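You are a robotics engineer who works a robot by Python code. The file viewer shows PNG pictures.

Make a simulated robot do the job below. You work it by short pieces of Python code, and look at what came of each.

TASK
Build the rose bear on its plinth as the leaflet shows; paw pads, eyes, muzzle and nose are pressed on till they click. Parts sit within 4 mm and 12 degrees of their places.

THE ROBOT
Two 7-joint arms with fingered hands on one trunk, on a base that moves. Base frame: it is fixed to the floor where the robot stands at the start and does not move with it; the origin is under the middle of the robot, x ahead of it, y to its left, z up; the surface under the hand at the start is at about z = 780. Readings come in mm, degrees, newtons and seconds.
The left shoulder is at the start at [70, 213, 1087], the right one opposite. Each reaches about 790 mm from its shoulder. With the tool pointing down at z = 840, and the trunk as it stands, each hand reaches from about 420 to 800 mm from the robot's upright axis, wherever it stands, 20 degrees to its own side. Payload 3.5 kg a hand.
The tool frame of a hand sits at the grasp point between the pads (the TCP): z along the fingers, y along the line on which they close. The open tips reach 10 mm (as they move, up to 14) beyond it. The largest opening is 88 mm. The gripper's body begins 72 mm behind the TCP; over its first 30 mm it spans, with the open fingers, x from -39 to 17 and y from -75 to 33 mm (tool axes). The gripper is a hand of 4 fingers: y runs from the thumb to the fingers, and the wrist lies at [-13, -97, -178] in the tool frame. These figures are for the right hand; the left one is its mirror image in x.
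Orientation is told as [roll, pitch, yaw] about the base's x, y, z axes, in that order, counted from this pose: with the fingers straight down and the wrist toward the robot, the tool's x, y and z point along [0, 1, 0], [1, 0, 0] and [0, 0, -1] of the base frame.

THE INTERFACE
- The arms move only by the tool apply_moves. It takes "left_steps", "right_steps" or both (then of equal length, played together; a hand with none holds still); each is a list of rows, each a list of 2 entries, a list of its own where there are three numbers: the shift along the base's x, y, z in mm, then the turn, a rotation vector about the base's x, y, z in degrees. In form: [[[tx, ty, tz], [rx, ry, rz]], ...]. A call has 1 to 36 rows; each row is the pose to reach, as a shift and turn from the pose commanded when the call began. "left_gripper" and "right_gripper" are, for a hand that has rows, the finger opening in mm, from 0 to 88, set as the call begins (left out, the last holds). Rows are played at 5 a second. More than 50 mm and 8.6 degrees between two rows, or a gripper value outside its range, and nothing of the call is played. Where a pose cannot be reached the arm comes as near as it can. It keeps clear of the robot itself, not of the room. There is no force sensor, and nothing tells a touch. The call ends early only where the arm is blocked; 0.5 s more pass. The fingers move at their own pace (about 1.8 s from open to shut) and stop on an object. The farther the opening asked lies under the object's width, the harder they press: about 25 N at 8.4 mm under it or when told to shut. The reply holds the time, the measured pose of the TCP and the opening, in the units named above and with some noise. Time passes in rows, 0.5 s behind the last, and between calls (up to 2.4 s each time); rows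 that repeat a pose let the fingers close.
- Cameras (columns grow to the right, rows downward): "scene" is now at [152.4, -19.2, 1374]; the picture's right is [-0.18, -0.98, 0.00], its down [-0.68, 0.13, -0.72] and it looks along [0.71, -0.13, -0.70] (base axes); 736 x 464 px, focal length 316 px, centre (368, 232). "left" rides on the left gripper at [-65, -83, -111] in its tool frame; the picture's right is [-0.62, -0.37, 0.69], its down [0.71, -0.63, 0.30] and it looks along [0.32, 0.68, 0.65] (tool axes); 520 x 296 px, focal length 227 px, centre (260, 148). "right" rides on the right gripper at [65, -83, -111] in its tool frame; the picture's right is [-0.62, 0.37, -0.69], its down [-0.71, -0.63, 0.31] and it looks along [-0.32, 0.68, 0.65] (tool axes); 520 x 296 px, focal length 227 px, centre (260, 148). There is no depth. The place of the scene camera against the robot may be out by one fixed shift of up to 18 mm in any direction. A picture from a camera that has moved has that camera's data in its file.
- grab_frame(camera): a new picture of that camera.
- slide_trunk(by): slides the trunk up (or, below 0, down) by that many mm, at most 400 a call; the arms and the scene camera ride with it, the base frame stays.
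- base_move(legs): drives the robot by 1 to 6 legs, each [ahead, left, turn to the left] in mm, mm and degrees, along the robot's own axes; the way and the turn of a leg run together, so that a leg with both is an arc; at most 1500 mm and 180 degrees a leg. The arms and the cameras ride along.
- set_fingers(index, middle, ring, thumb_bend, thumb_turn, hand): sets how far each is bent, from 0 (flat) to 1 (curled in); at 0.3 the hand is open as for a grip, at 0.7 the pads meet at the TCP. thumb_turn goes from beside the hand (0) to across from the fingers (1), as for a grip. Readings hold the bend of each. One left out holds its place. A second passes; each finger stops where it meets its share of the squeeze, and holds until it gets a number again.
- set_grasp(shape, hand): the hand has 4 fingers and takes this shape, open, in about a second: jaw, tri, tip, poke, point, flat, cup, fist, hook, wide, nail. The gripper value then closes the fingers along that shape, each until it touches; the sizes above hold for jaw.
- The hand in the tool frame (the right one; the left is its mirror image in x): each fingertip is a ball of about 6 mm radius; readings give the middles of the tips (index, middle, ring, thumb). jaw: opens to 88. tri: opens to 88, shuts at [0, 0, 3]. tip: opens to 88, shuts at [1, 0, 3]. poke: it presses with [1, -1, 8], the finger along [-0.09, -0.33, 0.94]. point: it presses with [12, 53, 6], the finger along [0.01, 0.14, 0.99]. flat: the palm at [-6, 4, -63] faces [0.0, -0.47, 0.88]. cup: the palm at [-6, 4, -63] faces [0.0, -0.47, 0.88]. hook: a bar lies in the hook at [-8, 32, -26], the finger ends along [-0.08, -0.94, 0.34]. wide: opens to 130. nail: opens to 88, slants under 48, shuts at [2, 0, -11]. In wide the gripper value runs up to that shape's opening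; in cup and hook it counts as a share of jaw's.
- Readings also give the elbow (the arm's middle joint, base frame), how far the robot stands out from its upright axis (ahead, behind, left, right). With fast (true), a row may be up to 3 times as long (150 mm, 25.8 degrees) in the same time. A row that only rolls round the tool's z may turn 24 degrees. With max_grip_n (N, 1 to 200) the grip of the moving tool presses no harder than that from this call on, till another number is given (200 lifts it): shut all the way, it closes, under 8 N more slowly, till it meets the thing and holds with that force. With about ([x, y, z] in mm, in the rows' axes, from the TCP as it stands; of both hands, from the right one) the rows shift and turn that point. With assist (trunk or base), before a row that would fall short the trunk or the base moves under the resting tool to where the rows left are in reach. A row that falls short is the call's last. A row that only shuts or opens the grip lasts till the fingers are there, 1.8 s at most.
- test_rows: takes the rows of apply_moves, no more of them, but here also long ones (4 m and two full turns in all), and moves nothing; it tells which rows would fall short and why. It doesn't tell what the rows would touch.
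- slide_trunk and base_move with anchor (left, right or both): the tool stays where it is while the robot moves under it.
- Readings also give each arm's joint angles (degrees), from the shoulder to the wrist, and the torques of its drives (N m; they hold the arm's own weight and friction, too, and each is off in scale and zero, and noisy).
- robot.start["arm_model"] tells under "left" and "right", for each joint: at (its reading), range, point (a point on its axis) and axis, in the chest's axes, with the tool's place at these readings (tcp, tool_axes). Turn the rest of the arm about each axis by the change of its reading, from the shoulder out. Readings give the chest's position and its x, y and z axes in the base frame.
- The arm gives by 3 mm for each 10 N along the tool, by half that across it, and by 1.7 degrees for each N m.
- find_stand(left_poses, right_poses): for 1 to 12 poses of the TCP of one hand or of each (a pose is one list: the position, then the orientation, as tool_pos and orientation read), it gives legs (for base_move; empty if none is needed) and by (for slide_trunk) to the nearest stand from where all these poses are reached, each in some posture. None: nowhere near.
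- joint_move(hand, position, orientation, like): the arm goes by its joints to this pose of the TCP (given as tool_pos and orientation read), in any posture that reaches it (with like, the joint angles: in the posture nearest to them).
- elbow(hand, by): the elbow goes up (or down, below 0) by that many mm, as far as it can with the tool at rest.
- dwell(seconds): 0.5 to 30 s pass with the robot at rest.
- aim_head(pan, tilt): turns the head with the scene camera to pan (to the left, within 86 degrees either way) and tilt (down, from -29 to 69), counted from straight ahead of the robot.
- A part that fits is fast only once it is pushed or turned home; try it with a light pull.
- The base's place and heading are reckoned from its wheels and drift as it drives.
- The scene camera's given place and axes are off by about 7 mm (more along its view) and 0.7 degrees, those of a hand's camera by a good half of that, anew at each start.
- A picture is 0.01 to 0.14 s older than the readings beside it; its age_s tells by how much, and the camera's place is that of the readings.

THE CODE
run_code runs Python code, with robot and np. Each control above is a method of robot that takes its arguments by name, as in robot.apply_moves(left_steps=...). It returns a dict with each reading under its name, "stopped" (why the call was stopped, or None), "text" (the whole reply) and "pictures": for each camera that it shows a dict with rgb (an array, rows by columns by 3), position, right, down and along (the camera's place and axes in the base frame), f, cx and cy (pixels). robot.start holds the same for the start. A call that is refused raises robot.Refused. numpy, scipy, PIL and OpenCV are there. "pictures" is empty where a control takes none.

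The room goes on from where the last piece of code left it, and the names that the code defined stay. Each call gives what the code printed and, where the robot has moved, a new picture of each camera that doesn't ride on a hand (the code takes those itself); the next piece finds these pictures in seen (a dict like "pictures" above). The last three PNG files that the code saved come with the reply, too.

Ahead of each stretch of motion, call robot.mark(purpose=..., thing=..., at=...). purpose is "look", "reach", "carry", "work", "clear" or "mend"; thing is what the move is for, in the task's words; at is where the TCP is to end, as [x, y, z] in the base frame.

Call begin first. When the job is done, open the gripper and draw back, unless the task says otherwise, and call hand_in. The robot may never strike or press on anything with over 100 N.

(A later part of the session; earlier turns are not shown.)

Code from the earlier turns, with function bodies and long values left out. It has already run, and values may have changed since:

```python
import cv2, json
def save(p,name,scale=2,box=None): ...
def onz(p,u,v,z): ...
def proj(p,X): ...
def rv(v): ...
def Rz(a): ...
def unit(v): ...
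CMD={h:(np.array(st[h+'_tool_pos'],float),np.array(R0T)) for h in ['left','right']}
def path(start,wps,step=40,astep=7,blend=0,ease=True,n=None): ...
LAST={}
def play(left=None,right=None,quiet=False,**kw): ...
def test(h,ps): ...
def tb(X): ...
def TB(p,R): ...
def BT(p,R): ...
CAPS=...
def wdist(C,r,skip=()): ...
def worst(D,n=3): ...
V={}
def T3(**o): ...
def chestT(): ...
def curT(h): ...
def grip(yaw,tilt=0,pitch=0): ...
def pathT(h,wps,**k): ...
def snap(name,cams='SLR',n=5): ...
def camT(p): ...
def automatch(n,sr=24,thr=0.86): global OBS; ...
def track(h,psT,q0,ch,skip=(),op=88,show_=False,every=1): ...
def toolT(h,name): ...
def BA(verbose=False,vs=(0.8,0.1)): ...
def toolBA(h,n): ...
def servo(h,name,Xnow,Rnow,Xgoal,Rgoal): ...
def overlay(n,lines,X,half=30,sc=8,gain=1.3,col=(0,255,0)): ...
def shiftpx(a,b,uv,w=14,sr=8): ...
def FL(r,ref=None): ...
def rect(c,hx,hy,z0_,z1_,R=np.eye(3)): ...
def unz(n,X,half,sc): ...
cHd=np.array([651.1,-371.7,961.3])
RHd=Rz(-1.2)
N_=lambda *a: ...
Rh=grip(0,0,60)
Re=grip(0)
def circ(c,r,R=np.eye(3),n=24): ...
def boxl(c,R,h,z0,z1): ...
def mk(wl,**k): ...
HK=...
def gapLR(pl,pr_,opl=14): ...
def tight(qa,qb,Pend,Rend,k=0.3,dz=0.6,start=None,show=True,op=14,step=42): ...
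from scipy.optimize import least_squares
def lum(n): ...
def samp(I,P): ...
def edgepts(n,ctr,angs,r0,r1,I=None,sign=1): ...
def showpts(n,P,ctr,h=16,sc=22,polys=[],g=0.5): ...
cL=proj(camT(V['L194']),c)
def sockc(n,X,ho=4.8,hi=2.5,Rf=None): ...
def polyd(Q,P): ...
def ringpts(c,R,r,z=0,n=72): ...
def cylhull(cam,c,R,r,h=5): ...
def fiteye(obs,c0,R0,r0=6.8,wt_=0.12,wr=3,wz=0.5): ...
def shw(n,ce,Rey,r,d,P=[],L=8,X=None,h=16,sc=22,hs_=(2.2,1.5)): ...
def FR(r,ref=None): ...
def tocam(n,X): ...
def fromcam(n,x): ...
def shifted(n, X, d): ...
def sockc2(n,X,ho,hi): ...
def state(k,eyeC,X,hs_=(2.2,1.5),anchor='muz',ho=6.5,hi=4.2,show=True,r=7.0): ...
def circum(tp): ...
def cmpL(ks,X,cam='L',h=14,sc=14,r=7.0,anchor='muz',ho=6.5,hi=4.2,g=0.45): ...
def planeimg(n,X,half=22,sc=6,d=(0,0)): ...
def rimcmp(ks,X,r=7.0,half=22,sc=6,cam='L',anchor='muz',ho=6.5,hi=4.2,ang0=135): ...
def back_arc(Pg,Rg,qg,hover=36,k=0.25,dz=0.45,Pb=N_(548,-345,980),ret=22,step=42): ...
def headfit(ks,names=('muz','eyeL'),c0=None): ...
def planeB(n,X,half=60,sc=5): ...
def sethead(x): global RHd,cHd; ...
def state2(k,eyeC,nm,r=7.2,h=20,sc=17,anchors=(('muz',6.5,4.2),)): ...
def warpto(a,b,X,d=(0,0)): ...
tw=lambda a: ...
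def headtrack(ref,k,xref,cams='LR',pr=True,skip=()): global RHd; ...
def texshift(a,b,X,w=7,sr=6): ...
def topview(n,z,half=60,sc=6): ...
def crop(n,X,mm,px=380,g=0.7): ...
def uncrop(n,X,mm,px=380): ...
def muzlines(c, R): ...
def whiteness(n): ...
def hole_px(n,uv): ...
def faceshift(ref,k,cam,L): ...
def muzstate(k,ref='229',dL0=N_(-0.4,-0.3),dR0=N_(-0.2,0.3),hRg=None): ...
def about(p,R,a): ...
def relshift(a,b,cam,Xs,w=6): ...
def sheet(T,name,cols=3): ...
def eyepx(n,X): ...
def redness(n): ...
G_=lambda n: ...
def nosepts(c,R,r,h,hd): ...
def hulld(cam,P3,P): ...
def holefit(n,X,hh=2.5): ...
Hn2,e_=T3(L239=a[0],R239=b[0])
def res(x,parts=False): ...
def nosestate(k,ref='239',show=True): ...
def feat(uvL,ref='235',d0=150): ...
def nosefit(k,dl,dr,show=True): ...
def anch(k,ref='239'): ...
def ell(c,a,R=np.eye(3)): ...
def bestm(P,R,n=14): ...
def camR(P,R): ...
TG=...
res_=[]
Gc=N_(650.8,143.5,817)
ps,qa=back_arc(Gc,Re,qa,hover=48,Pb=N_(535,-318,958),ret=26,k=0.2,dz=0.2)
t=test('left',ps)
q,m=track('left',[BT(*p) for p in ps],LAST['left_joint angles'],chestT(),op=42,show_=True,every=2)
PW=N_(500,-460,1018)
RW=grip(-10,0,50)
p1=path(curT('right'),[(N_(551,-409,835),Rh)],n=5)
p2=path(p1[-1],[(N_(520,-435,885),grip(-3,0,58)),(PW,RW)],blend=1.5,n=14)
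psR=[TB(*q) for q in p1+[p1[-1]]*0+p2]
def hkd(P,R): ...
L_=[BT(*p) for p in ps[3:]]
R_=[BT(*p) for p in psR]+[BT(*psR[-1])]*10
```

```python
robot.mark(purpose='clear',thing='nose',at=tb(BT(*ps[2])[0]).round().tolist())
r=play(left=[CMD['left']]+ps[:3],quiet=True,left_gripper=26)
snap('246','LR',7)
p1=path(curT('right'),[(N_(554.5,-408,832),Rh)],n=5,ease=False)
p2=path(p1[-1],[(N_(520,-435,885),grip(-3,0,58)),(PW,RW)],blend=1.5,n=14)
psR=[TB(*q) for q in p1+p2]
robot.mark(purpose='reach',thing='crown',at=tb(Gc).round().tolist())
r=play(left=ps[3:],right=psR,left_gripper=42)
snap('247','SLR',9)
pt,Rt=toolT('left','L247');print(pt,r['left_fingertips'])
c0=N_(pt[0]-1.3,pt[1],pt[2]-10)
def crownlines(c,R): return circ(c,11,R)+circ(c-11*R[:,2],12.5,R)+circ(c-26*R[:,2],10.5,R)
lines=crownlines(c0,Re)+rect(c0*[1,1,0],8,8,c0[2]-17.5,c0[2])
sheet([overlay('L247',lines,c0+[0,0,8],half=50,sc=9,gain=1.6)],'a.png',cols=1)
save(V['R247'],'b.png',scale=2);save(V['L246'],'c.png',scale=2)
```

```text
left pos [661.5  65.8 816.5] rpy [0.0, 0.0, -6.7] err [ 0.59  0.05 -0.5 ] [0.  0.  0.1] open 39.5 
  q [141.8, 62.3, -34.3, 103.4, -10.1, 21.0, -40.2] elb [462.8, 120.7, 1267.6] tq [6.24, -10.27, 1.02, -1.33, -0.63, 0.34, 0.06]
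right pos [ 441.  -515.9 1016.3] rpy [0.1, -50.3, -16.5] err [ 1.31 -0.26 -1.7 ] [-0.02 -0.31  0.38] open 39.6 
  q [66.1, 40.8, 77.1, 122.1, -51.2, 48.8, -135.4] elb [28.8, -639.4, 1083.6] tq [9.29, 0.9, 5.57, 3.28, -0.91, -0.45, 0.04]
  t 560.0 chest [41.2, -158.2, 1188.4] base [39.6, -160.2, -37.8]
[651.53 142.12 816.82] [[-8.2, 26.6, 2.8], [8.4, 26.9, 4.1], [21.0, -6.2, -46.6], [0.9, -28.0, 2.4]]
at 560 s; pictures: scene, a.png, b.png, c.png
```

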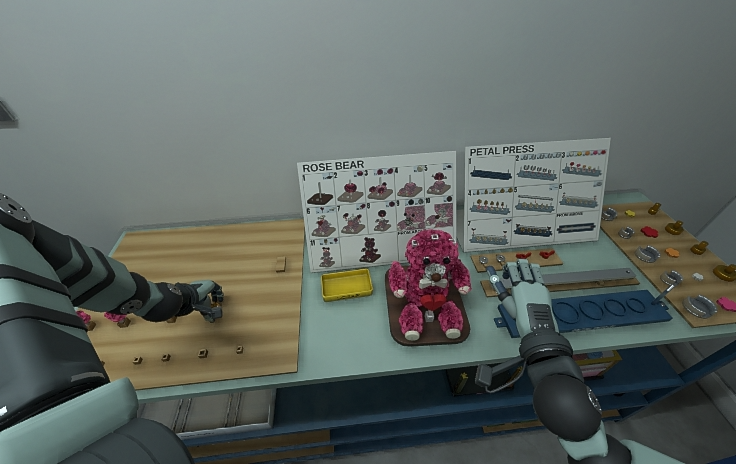

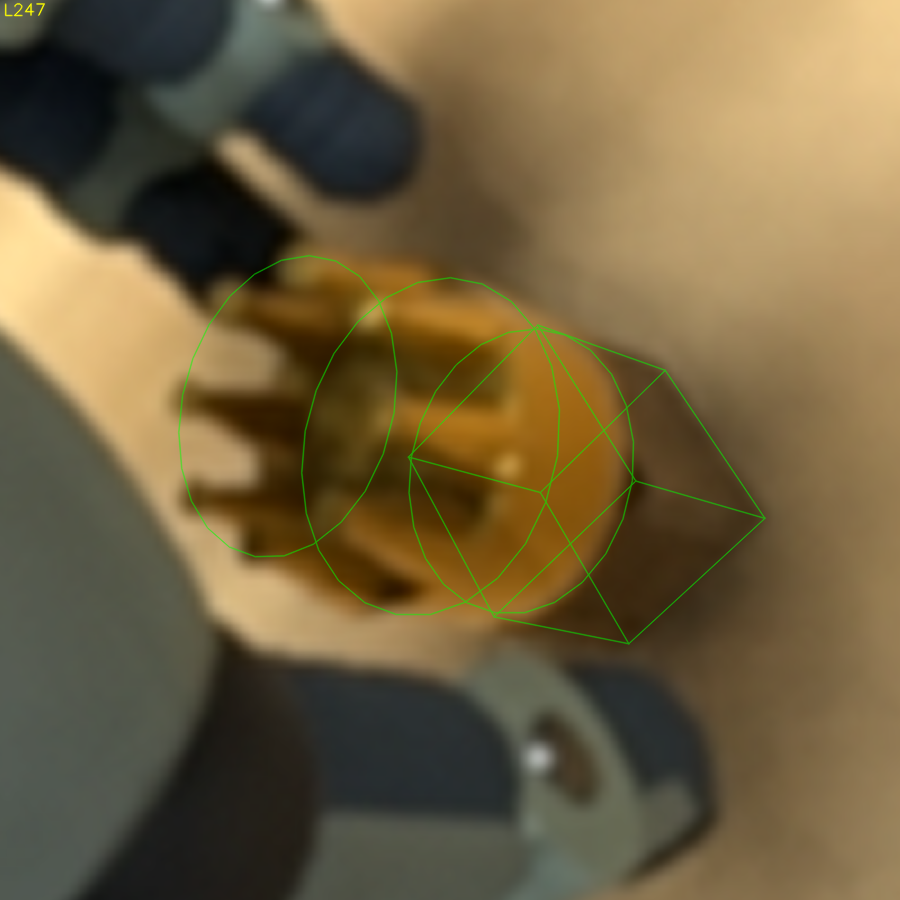

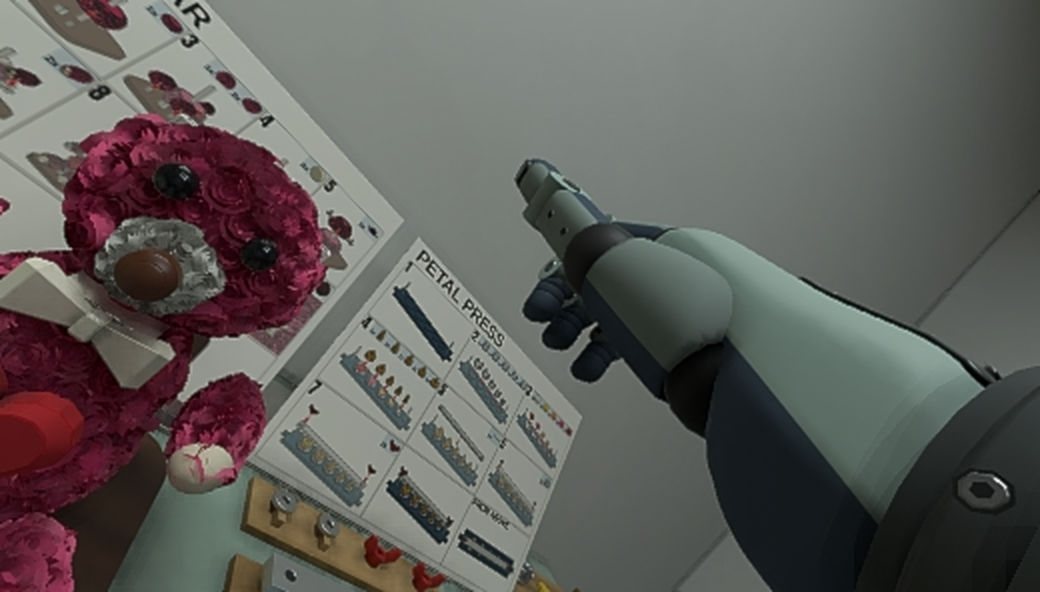

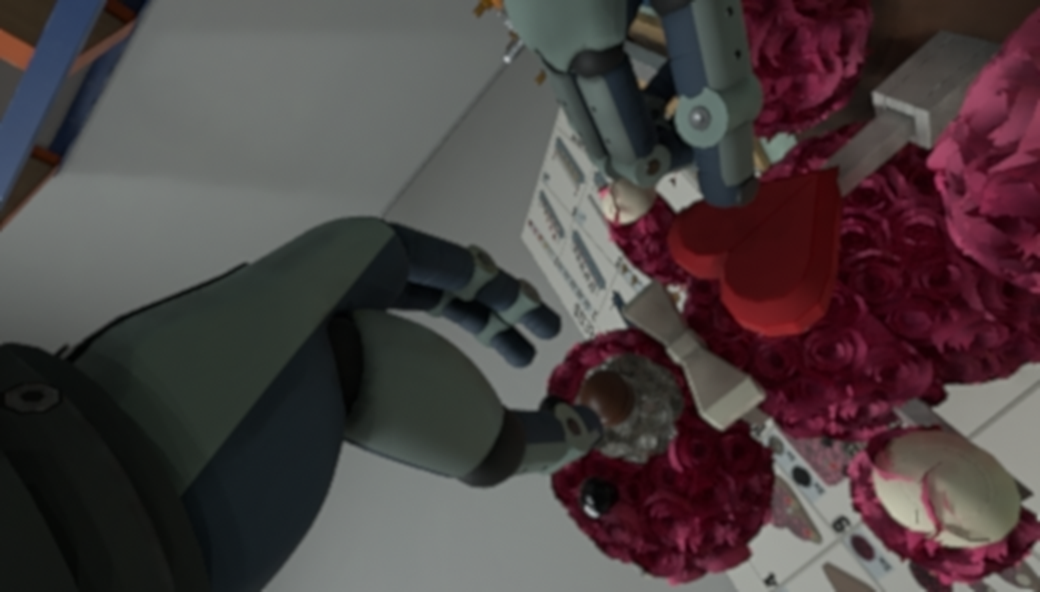

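```python
Gc=curT('left')[0]+[0.6,0.7,0]
r=play(left=pathT('left',[(Gc,Re)],n=1)*4,left_gripper=0,max_grip_n=10,quiet=True)
print(r['left_fingertips'],circum(r['left_fingertips']),r['time_s'])
snap('248','L',7)
robot.mark(purpose='carry',thing='crown',at=tb(N_(652,-372,1050)).round().tolist())
r=play(left=pathT('left',[(Gc+[-0.3,0,34],Re)],n=5),quiet=True)
print(r['left_fingertips'],circum(r['left_fingertips']),r['time_s'])
snap('249','SL',11)
sheet([showpts(n,[],cL+[0,0],45,6,g=0.7) for n in['L247','L248','L249']],'a.png',cols=3)
```

```text
[[-6.6, 15.9, 3.3], [6.6, 15.3, 2.9], [21.3, -6.9, -52.0], [0.0, -14.7, 1.8]] (array([-0.66,  1.17]), np.float64(15.88384483792894)) 562.1
[[-6.6, 15.9, 3.3], [8.3, 15.6, 3.1], [20.4, -4.5, -55.0], [0.0, -14.7, 1.8]] (array([0.56, 1.43]), np.float64(16.142700276080184)) 563.4
at 563 s; pictures: scene, a.png
```

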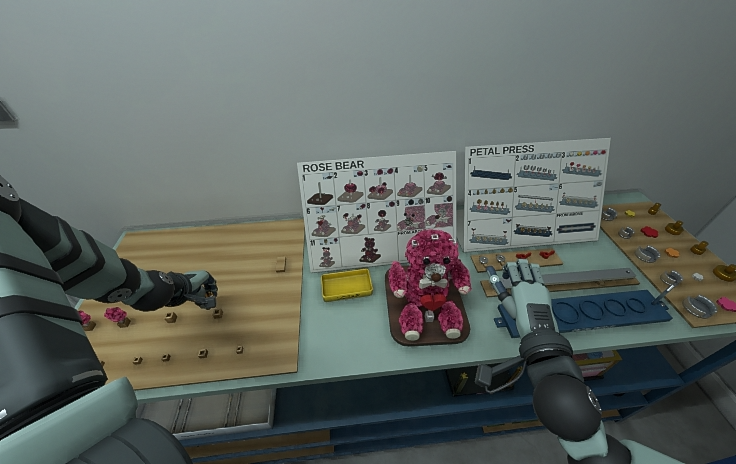

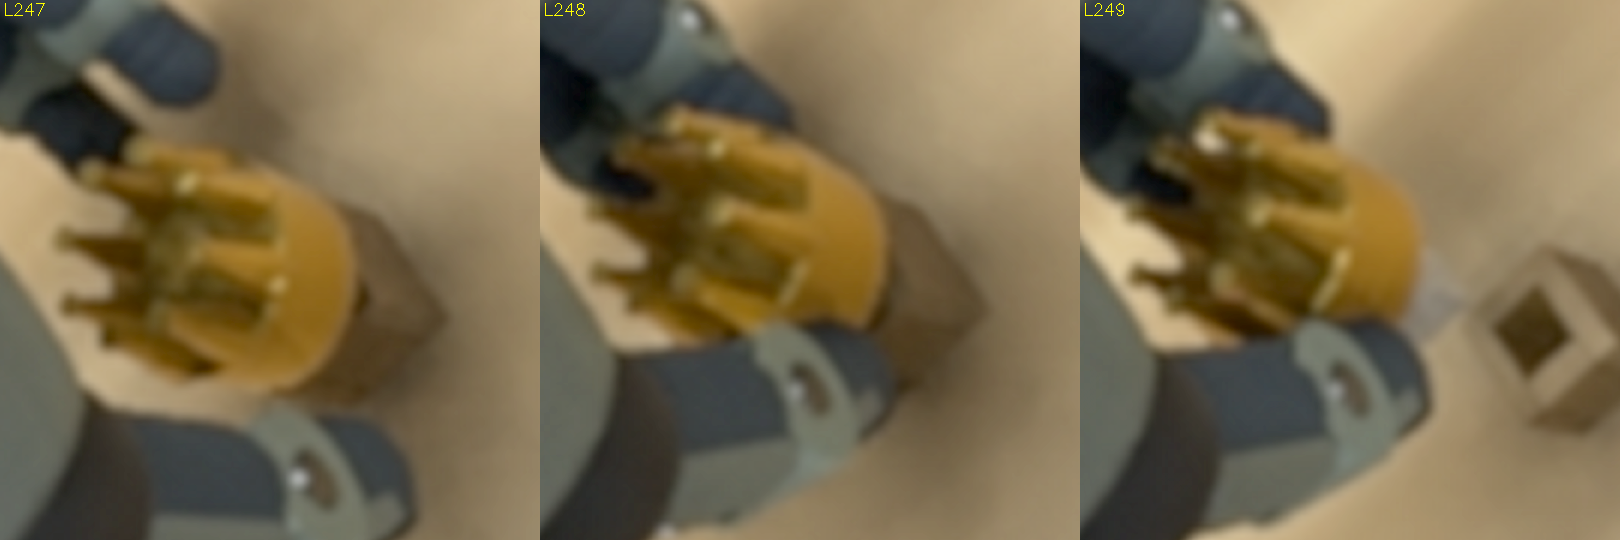

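```python
CAPS['crown']=(N_(649.5,143.5,790),N_(649.5,143.5,800),10)
RT=grip(-2);Pi=N_(651,-372,1049)
ps=pathT('left',[((660,60,905),Re),((672,-110,1010),Re),((660,-290,1060),RT),(Pi,RT)],step=42,blend=1.5)
t=test('left',ps);print(len(ps),t.split('\n')[0])
q,m=track('left',[BT(*p) for p in ps],LAST['left_joint angles'],chestT(),op=24,show_=True,every=2);print(m,min(gapLR(BT(*p),(PW,RW),24) for p in ps))
```

```text
16 every row is in reach
0 [653. 126. 862.] [139.  46. -41. 110. -18.  21. -28.] 0.0 [('crown', 46), ('table', 65)] [('muz', 187)] 247
2 [659.  61. 904.] [136.  26. -39. 117. -19.  23. -11.] 0.0 [('crown', 105), ('table', 107)] [('front', 230)] 219
4 [664.  -5. 945.] [143.  20. -28. 120.  -3.  18.  -2.] 0.0 [('table', 148), ('tray', 157)] [('front', 275)] 183
6 [668. -72. 984.] [149.  18. -12. 119.  14.  11.   7.] 0.0 [('tray', 165), ('leaflet', 168)] [('head', 278)] 162
8 [ 668. -142. 1015.] [147.  25.  12. 114.  38.   6.   8.] 0.0 [('armL', 168), ('head', 171)] [('head', 244)] 180
10 [ 665. -215. 1038.] [141.  22.  29. 105.  51.   1.  10.] 0.0 [('head', 108), ('eyeL', 134)] [('head', 216)] 178
12 [ 659. -290. 1050.] [136.  11.  34.  94.  53.  -6.  13.] 0.0 [('head', 55), ('eyeL', 81)] [('head', 196)] 152
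14 [ 652. -359. 1050.] [130.  -0.  36.  79.  55. -13.  13.] 0.0 [('head', 25), ('eyeL', 61)] [('head', 183)] 136
15 [ 651. -372. 1049.] [129.  -2.  36.  76.  55. -14.  13.] 0.0 [('head', 24), ('eyeR', 62)] [('head', 182)] 134
[ -0.  21.  24. 182. 134.] 73.41951024371255
at 563 s; pictures: scene
```

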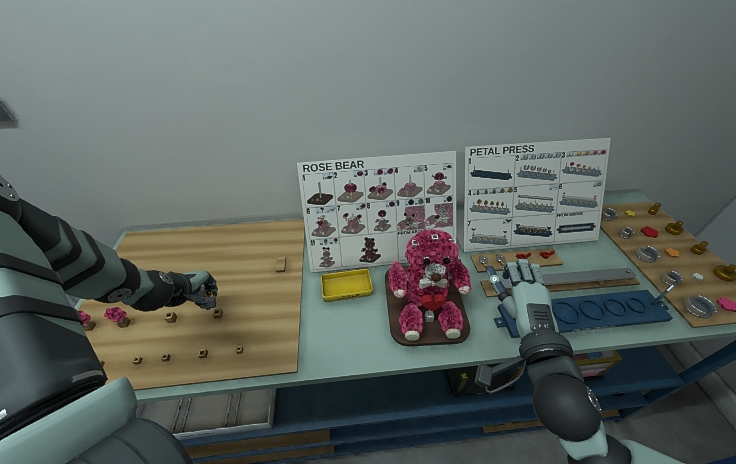

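```python
ps=pathT('left',[((660,60,905),Re),((672,-110,1015),Re),((660,-300,1075),RT),(Pi,RT)],step=42,blend=1.3)
t=test('left',ps);assert t.startswith('every'),t
robot.mark(purpose='carry',thing='crown',at=tb(Pi).round().tolist())
r=play(left=ps);tqL0=np.array(r['left_joint torques']);print(r['left_fingertips'])
snap('250','SLR',11)
for n in ['S250','R250','L250']: automatch(n)
BA()
for c_ in 'LR': save(V[c_+'250'],c_+'250.png',scale=2)
```

```text
left pos [ 599.9 -446.9 1049.3] rpy [0.3, 0.2, -8.5] err [-0.15 -0.75  0.3 ] [0.33 0.15 0.3 ] open 20.6 
  q [135.6, -12.0, 18.3, 80.6, 35.0, -22.9, 26.8] elb [355.2, -223.6, 1373.8] tq [13.54, 4.06, -0.55, -4.85, 0.31, 0.48, 0.04]
  t 567.8 chest [38.5, -160.2, 1187.3] base [39.6, -160.2, -37.8]
[[-6.6, 15.9, 3.3], [8.3, 15.6, 3.1], [20.5, -2.8, -54.5], [0.0, -14.7, 1.8]]
S250 45 42 shift px [ 0.18 -0.19]
R250 44 44 shift px [-0.4  -0.26]
L250 98 86 shift px [0.61 0.03]
at 568 s; pictures: scene, L250.png, R250.png
```

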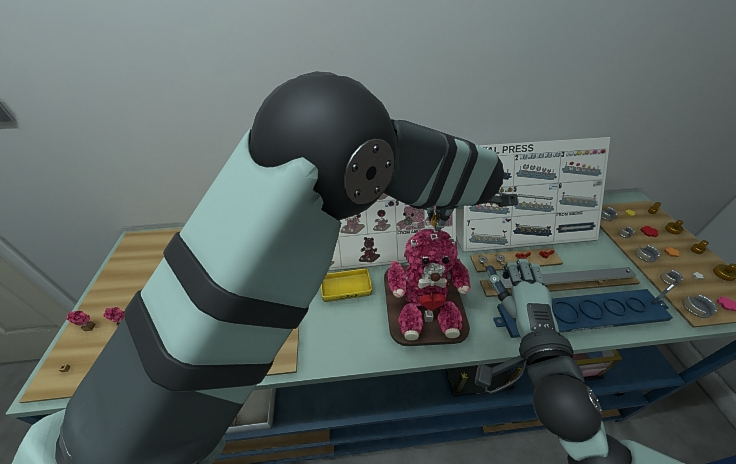

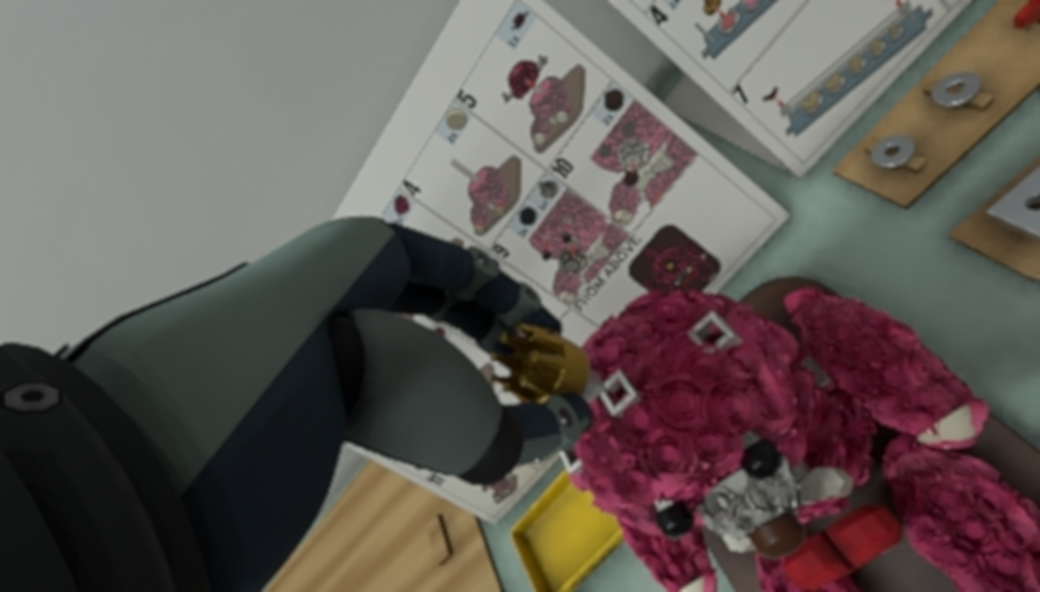

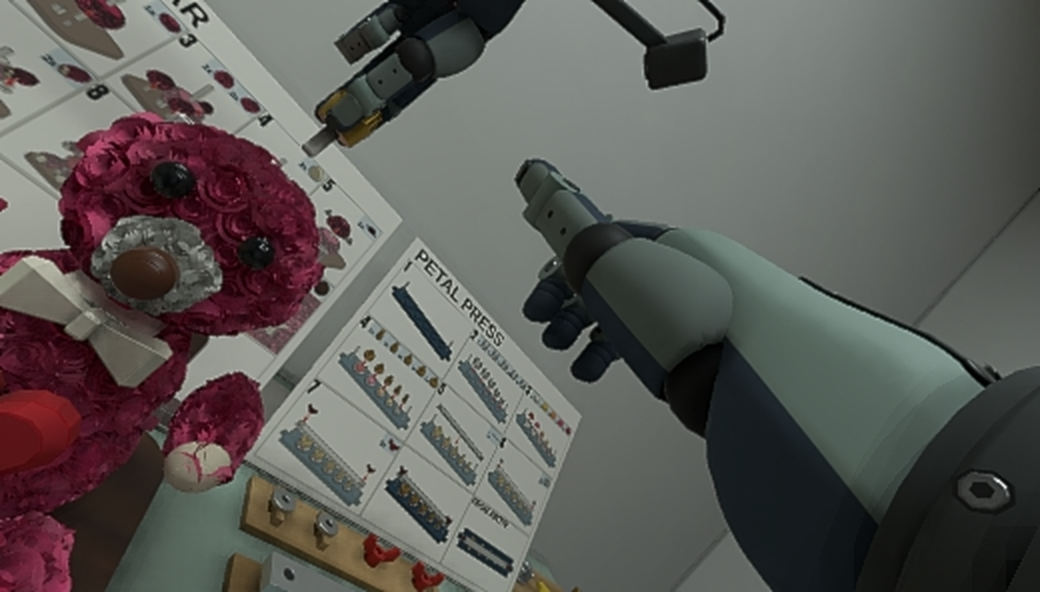

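```python
TS={'top':cHd+RHd@N_(0,0,48.5),'earR':cHd+RHd@N_(0,-41,34.8),'earL':cHd+RHd@N_(0,41,34.8)};print(TS)
RUP=RHd@np.array([[0,0,1.],[0,1,0],[-1,0,0]]).T  # columns: normal, e1, e2
RUP=np.c_[N_(0,0,-1),RHd[:,1],RHd[:,0]]
def topsock(n,X,ho=6.5,hi=4.2):
    d0,s=sockc(n,X,ho,hi,RUP)
    if np.abs(d0).max()>3: d1,s=sockc(n,shifted(n,X,d0),ho,hi,RUP);d0=d0+d1
    return d0,s
for n in ['L250','S247','S250','L188']:
    print(n,[topsock(n,TS[k]) for k in TS])
pt,Rt=toolBA('left','L250');print(pt)
cb=pt+Rt@N_(0,0.5,10)
def sq(X,h,R=None): R=RHd if R is None else R;P=[X+R@N_(a*h,b*h,0) for a,b in((1,1),(-1,1),(-1,-1),(1,-1))];return [(P[i],P[(i+1)%4]) for i in range(4)]
lines=crownlines(cb,Rt)+boxl(cb,Rt,3.9,0,15)+sq(TS['top'],6.5)+sq(TS['top'],4.2)
sheet([overlay('L250',lines,cb-[0,0,8],half=42,sc=9,gain=1.9),overlay('R250',lines,cb-[0,0,8],half=31.5,sc=12,gain=2.2)],'a.png',cols=2)
sheet([showpts('L250',[],proj(camT(V['L250']),cb-[0,0,16]),21,18,g=0.6),showpts('R250',[],proj(camT(V['R250']),cb-[0,0,12]),21,18,g=0.6)],'b.png',cols=2)
```

```text
{'top': array([ 652. , -371.8, 1008.5]), 'earR': array([ 650.57, -412.78,  994.8 ]), 'earL': array([ 653.43, -330.82,  994.8 ])}
L250 [(array([ 0.8, -0.7]), np.float64(0.872)), (array([1.6, 0.9]), np.float64(0.839)), (array([-5.8,  6.1]), np.float64(0.557))]
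S247 [(array([ 0.3, -0.3]), np.float64(0.928)), (array([ 0. , -5.7]), np.float64(0.43)), (array([0.7, 0.1]), np.float64(0.613))]
S250 [(array([ 0.1, -0. ]), np.float64(0.848)), (array([ 0.8, -6.1]), np.float64(0.522)), (array([0.4, 0.3]), np.float64(0.559))]
L188 [(array([-0.1,  3. ]), np.float64(0.92)), (array([ 2.9, -6.9]), np.float64(0.224)), (array([-7. , -3.3]), np.float64(0.279))]
[ 651.03 -373.67 1049.21]
at 568 s; pictures: a.png, b.png
```

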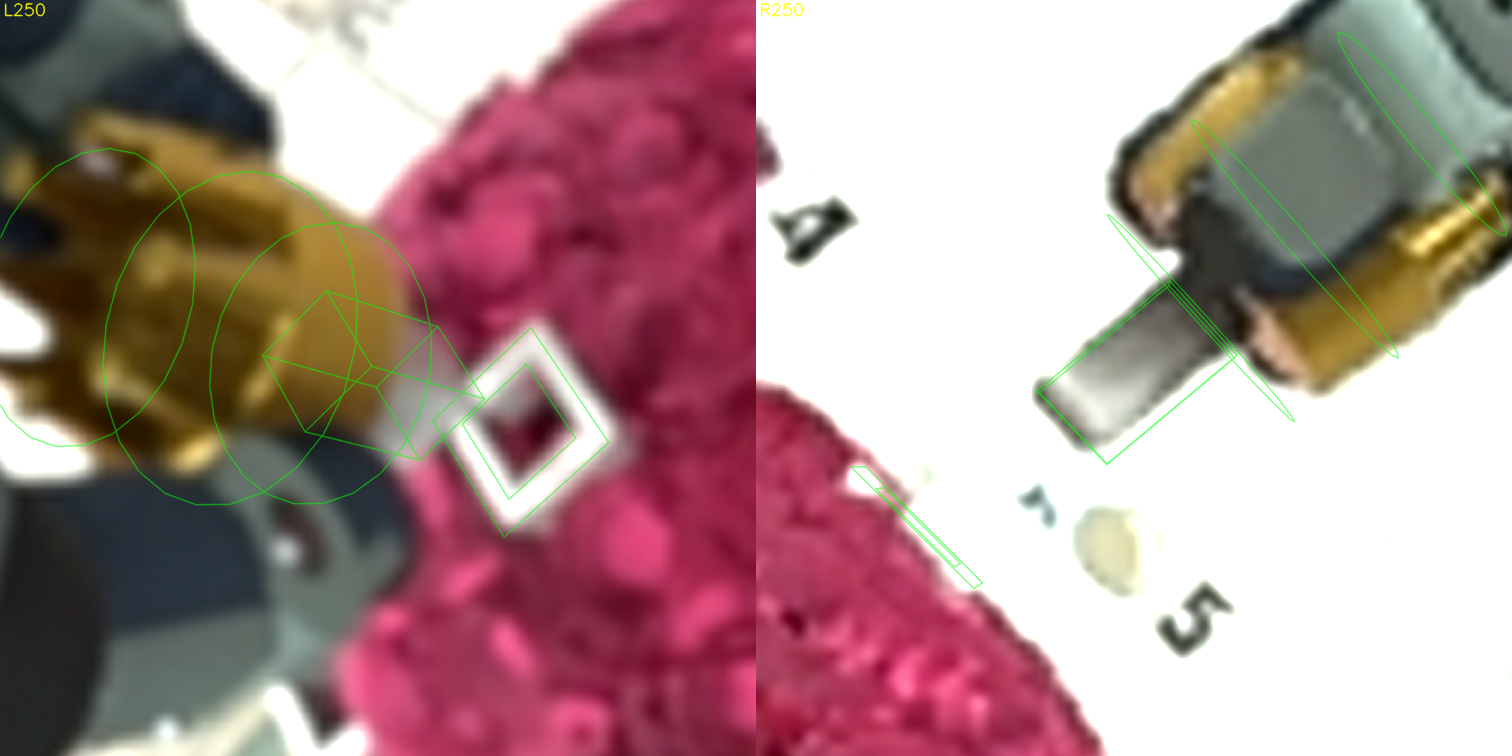

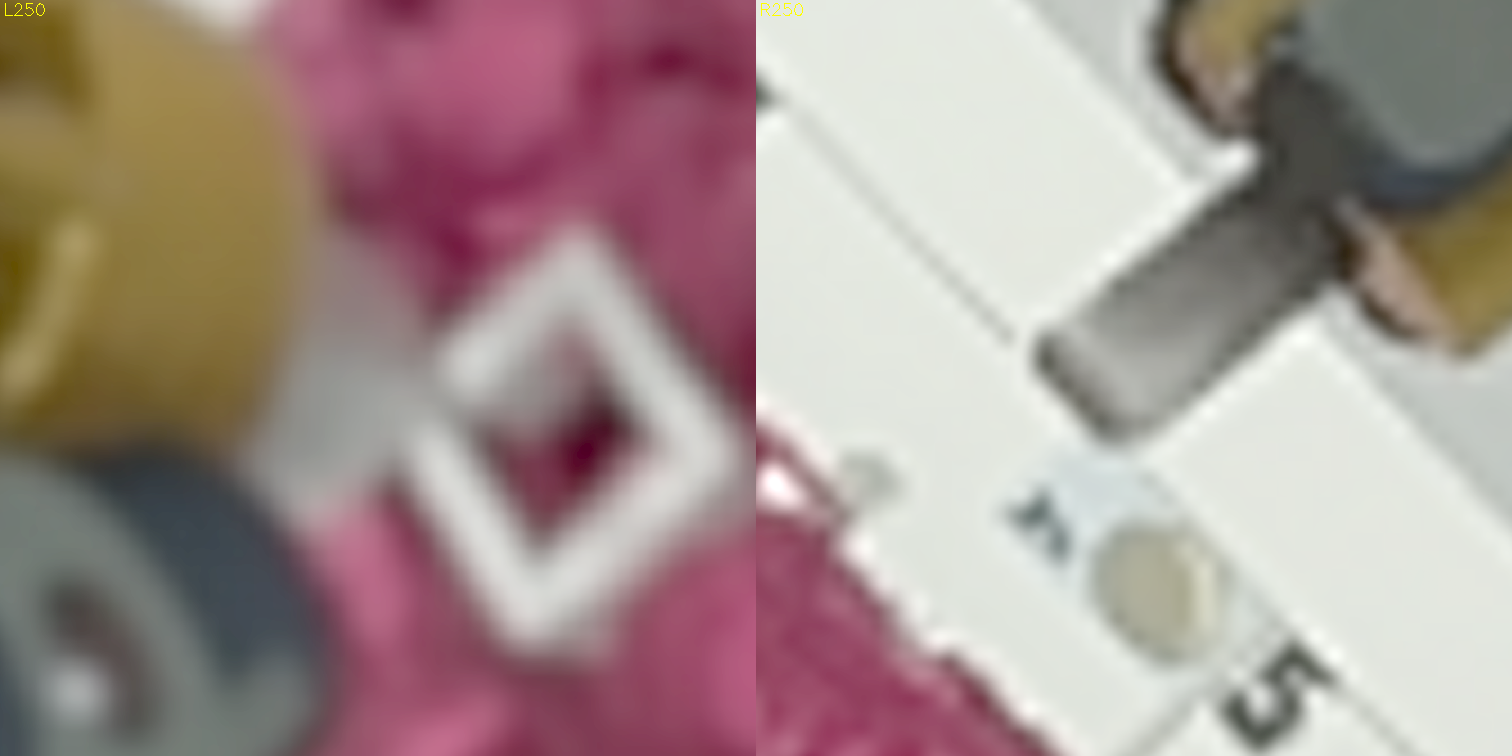

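```python
def gridded(n,ctr,h,sc,g=0.7):
    t=showpts(n,[],ctr,h,sc,g=g);return t
cC0=cL+[-4,-3]
sheet([gridded(n,cC0,40,10) for n in['L247','L249']],'a.png',cols=2)
I=whiteness('L249');u0,v0=(cC0+[30,8]).astype(int);Z=cv2.resize(I[v0-16:v0+16,u0-16:u0+16].astype(np.float32),None,fx=20,fy=20,interpolation=cv2.INTER_CUBIC)
sheet([cv2.cvtColor(np.clip((Z-0.3)/0.75*255,0,255).astype(np.uint8),cv2.COLOR_GRAY2RGB),showpts('L249',[],N_(u0,v0),16,20,g=0.8)],'b.png',cols=2);print(cC0,u0,v0)
```

```text
[279.77 185.62] 309 193
at 568 s; pictures: a.png, b.png
```

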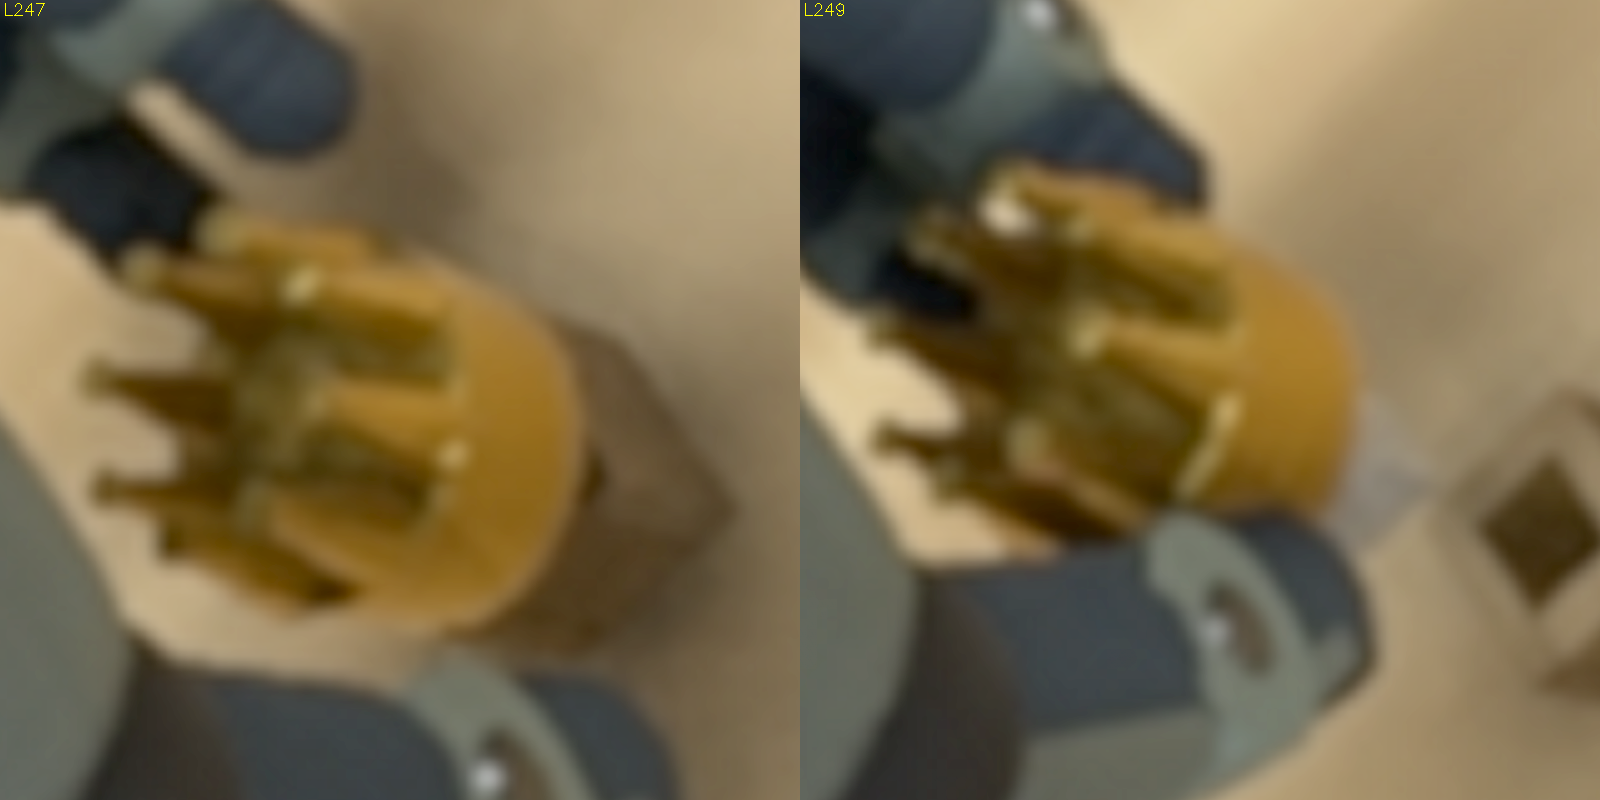

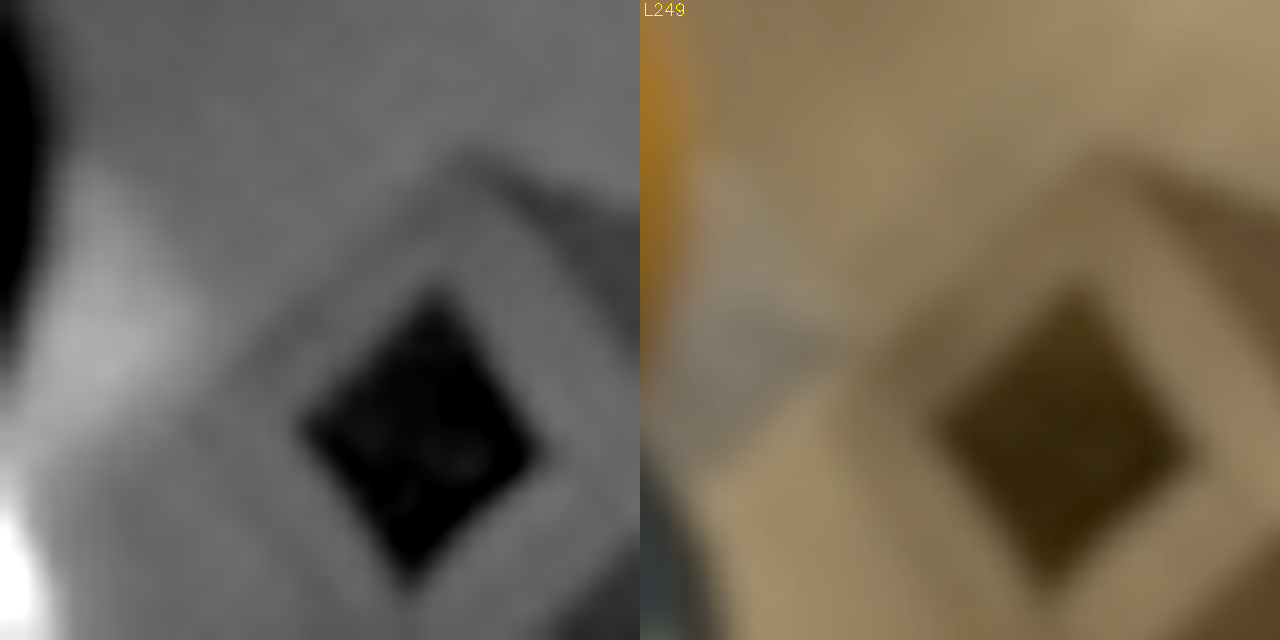

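```python
o_=cC0-40
t7=o_+np.array([(97,378),(140,268),(220,230),(298,287),(312,398),(252,508),(170,545),(108,487)])/10
t9=o_+np.array([(80,332),(130,228),(205,178),(280,228),(288,337),(228,445),(150,485),(88,437)])/10
st9=o_+np.array([(578,392),(640,487),(566,552)])/10
c7=camT(V['L247']);p7_,R7_=toolT('left','L247')
Q=np.array([onz(c7,*t,p7_[2]+16) for t in t7]);ctr7=Q.mean(0);print(ctr7-p7_,np.linalg.norm(Q-ctr7,axis=1).round(1),np.degrees(np.arctan2(*(Q-ctr7)[:,[1,0]].T)).round())
Ql=Q-ctr7   # spike tips about their middle, table axes
cl,cr=camT(V['L250']),camT(V['R250'])
fR=unz('R250',cb-[0,0,8],31.5,12);tipR=N_(*fR(1062-756,414));baseR=N_(*fR(1200-756,312))
print('in-hand check',shiftpx('L249','L250',cC0+[0,-5],9,3))
def res(x,parts=False):
    top=pt+N_(0,0,16)+x[:3];R=Rz(-2)@rv(x[3:6]);Ls=x[6];hs_=x[7]
    tip=top-R[:,2]*Ls;S=np.array([tip+R@N_(a*hs_,b*hs_,0) for a,b in((1,-1),(-1,-1),(-1,1))])
    L=[((proj(cl,top+Ql@R.T)-t9)/0.5).ravel(),((proj(cl,S)-st9)/0.6).ravel(),(proj(cr,tip)-tipR)/0.35,((proj(cr,tip+15*R[:,2])-baseR)/0.4),N_((hs_-3.4)/0.3)]
    return L if parts else np.concatenate(L)
s=least_squares(res,np.r_[np.zeros(6),41,3.4]);x=s.x;print(x.round(2),np.sqrt(np.diag(np.linalg.inv(s.jac.T@s.jac))).round(2));print([p_.round(1) for p_ in res(x,True)])
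Rcr=Rz(-2)@rv(x[3:6]);tipC=pt+N_(0,0,16)+x[:3]-Rcr[:,2]*x[6];print('tip',tipC,'axis',Rcr[:,2])
# socket from L250, with height from R250
uvS=proj(cl,TS['top'])+topsock('L250',TS['top'])[0]
for z in(1007.5,1008.5): print(onz(cl,*uvS,z))
print(T3(L250=uvS,R250=fR(915-756,532)),T3(L250=uvS,S247=proj(camT(V['S247']),TS['top'])+[0.3,-0.3]))
```

```text
[-0.96  0.47 16.  ] [ 9.4 10.4 10.   9.7  9.9  9.5  9.8  9.4] [  45.   -0.  -42.  -93. -136.  178.  136.   92.]
in-hand check (array([-0.96, -0.39], dtype=float32), 0.9)
[ 2.95 -0.41  0.28  1.79  3.23  2.27 41.33  4.04] [0.49 0.35 0.57 0.54 0.75 0.76 0.59 0.17]
[array([ 0.4,  0. , -0.8, -0.8, -0.2,  0.9, -0.3,  0.5,  0.3, -0.4,  0.3, -0.1, -0.2,  0.3,  0.4, -0.3]), array([ 0.3,  1.9, -1.4, -0.7, -1.4,  0.5]), array([0.9, 1.5]), array([-0.2,  0.9]), array([2.1])]
tip [ 651.68 -372.76 1024.25] axis [ 0.06 -0.03  1.  ]
[ 652.49 -372.3  1007.5 ]
[ 651.94 -372.7  1008.5 ]
(array([ 652.39, -372.14, 1007.8 ]), [[-0.3, 0.2], [0.1, 0.3]]) (array([ 652.14, -372.61, 1008.76]), [[-0.4, -0.2], [0.1, 0.1]])
at 568 s; pictures: none, as the robot has not moved
```

```python
SKt=N_(652.3,-372.3,1007.9);tipC=tipC+[0.35,0.25,0.3]
D=Rz(-2)@rv(-x[3:6]*[0.8,0.9,0.6])@Rz(2)
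crC=[tocam('L250',tipC),tocam('L250',tipC+15*Rcr[:,2])]
pn_,Rn_=servo('left','L250',tipC,np.eye(3),SKt+[0,0,3.5],D)
robot.mark(purpose='carry',thing='crown',at=tb(N_(652,-372,1017)).round().tolist())
r=play(left=pathT('left',[(pn_,Rn_)],n=4),quiet=True);tqL0=np.array(r['left_joint torques'])
snap('251','LR',9)
for n in ['R251','L251']: automatch(n)
BA()
def stemstate(k,C,Xs,hs_=3.9,ho=6.5,hi=4.2,Ls=17):
    E=[fromcam('L'+k,x) for x in C];ax=unit(E[1]-E[0]);print('tip-sock',(E[0]-Xs).round(2),'axis',ax.round(3))
    R=np.c_[unit(np.cross(RHd[:,1],ax)),unit(np.cross(ax,np.cross(RHd[:,1],ax))),ax]
    lines=boxl(E[0],R,hs_,0,Ls)+sq(Xs,ho)+sq(Xs,hi)
    T=[overlay(c_+k,lines,Xs+[0,0,5],half=21,sc=16,gain=g) for c_,g in(('L',1.7),('R',1.6))]+[showpts(c_+k,[],proj(camT(V[c_+k]),Xs+[0,0,5]),21,16,g=0.7) for c_ in 'LR']
    sheet(T,'a.png',cols=2);return E
E=stemstate('251',crC,SKt)
```

```text
R251 44 44 shift px [-0.38 -0.24]
L251 91 81 shift px [0.93 0.01]
tip-sock [-0.19 -0.46  3.35] axis [ 0.   -0.01  1.  ]
at 569 s; pictures: scene, a.png
```

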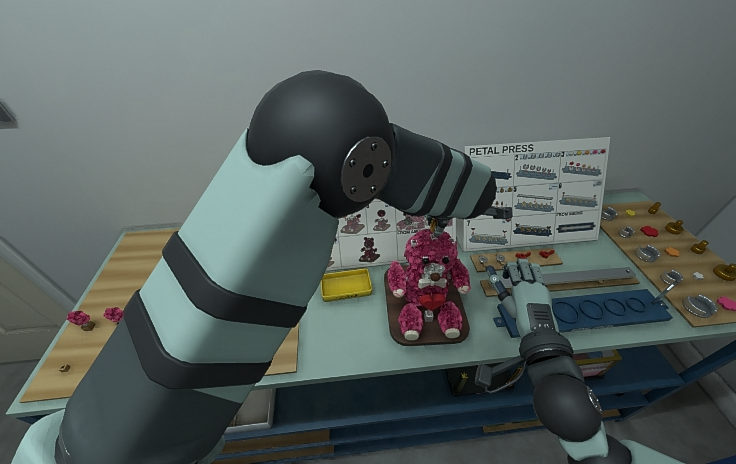

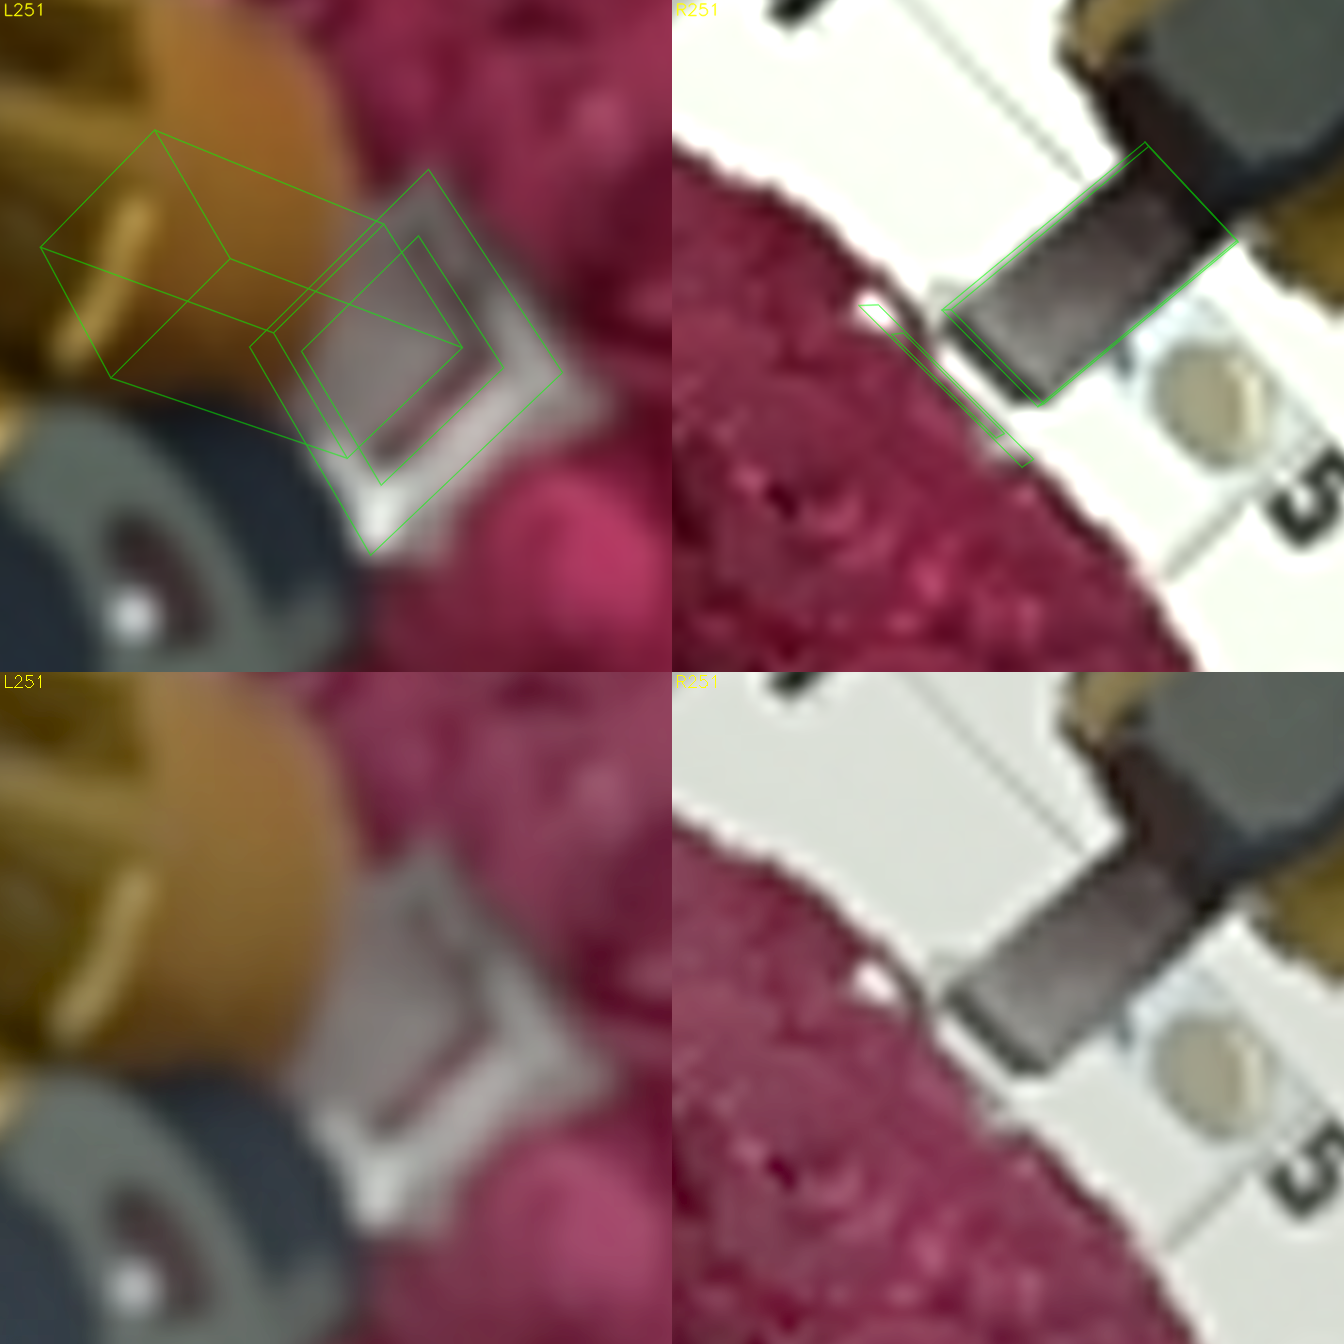

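```python
pc,Rc=curT('left');P1_=pc+[0.3,0.4,0]
r=play(left=pathT('left',[(P1_-[0,0,8.5],Rc)],n=4),quiet=True);f=FL(r)
snap('252','LR',5)
if abs(f[2])<4.5:
    r=play(left=pathT('left',[(P1_-[0,0,21],Rc)],n=5),quiet=True);f=FL(r);print(r['left_fingertips'])
    snap('253','LR',7);k='253'
else: k='252'
for c_ in 'LR': automatch(c_+k)
BA();E=stemstate(k,crC,SKt)
```

```text
F [ 0.1 -0.2 -0.4]
   F [ 1.4 -1.1 -5. ]
[[-6.6, 15.9, 3.3], [8.3, 15.6, 3.1], [20.5, -2.8, -54.5], [0.6, -15.0, 1.9]]
L253 88 85 shift px [0.25 0.58]
R253 42 42 shift px [-0.44 -0.3 ]
tip-sock [  0.33   0.91 -15.55] axis [ 0. -0.  1.]
at 571 s; pictures: scene, a.png
```

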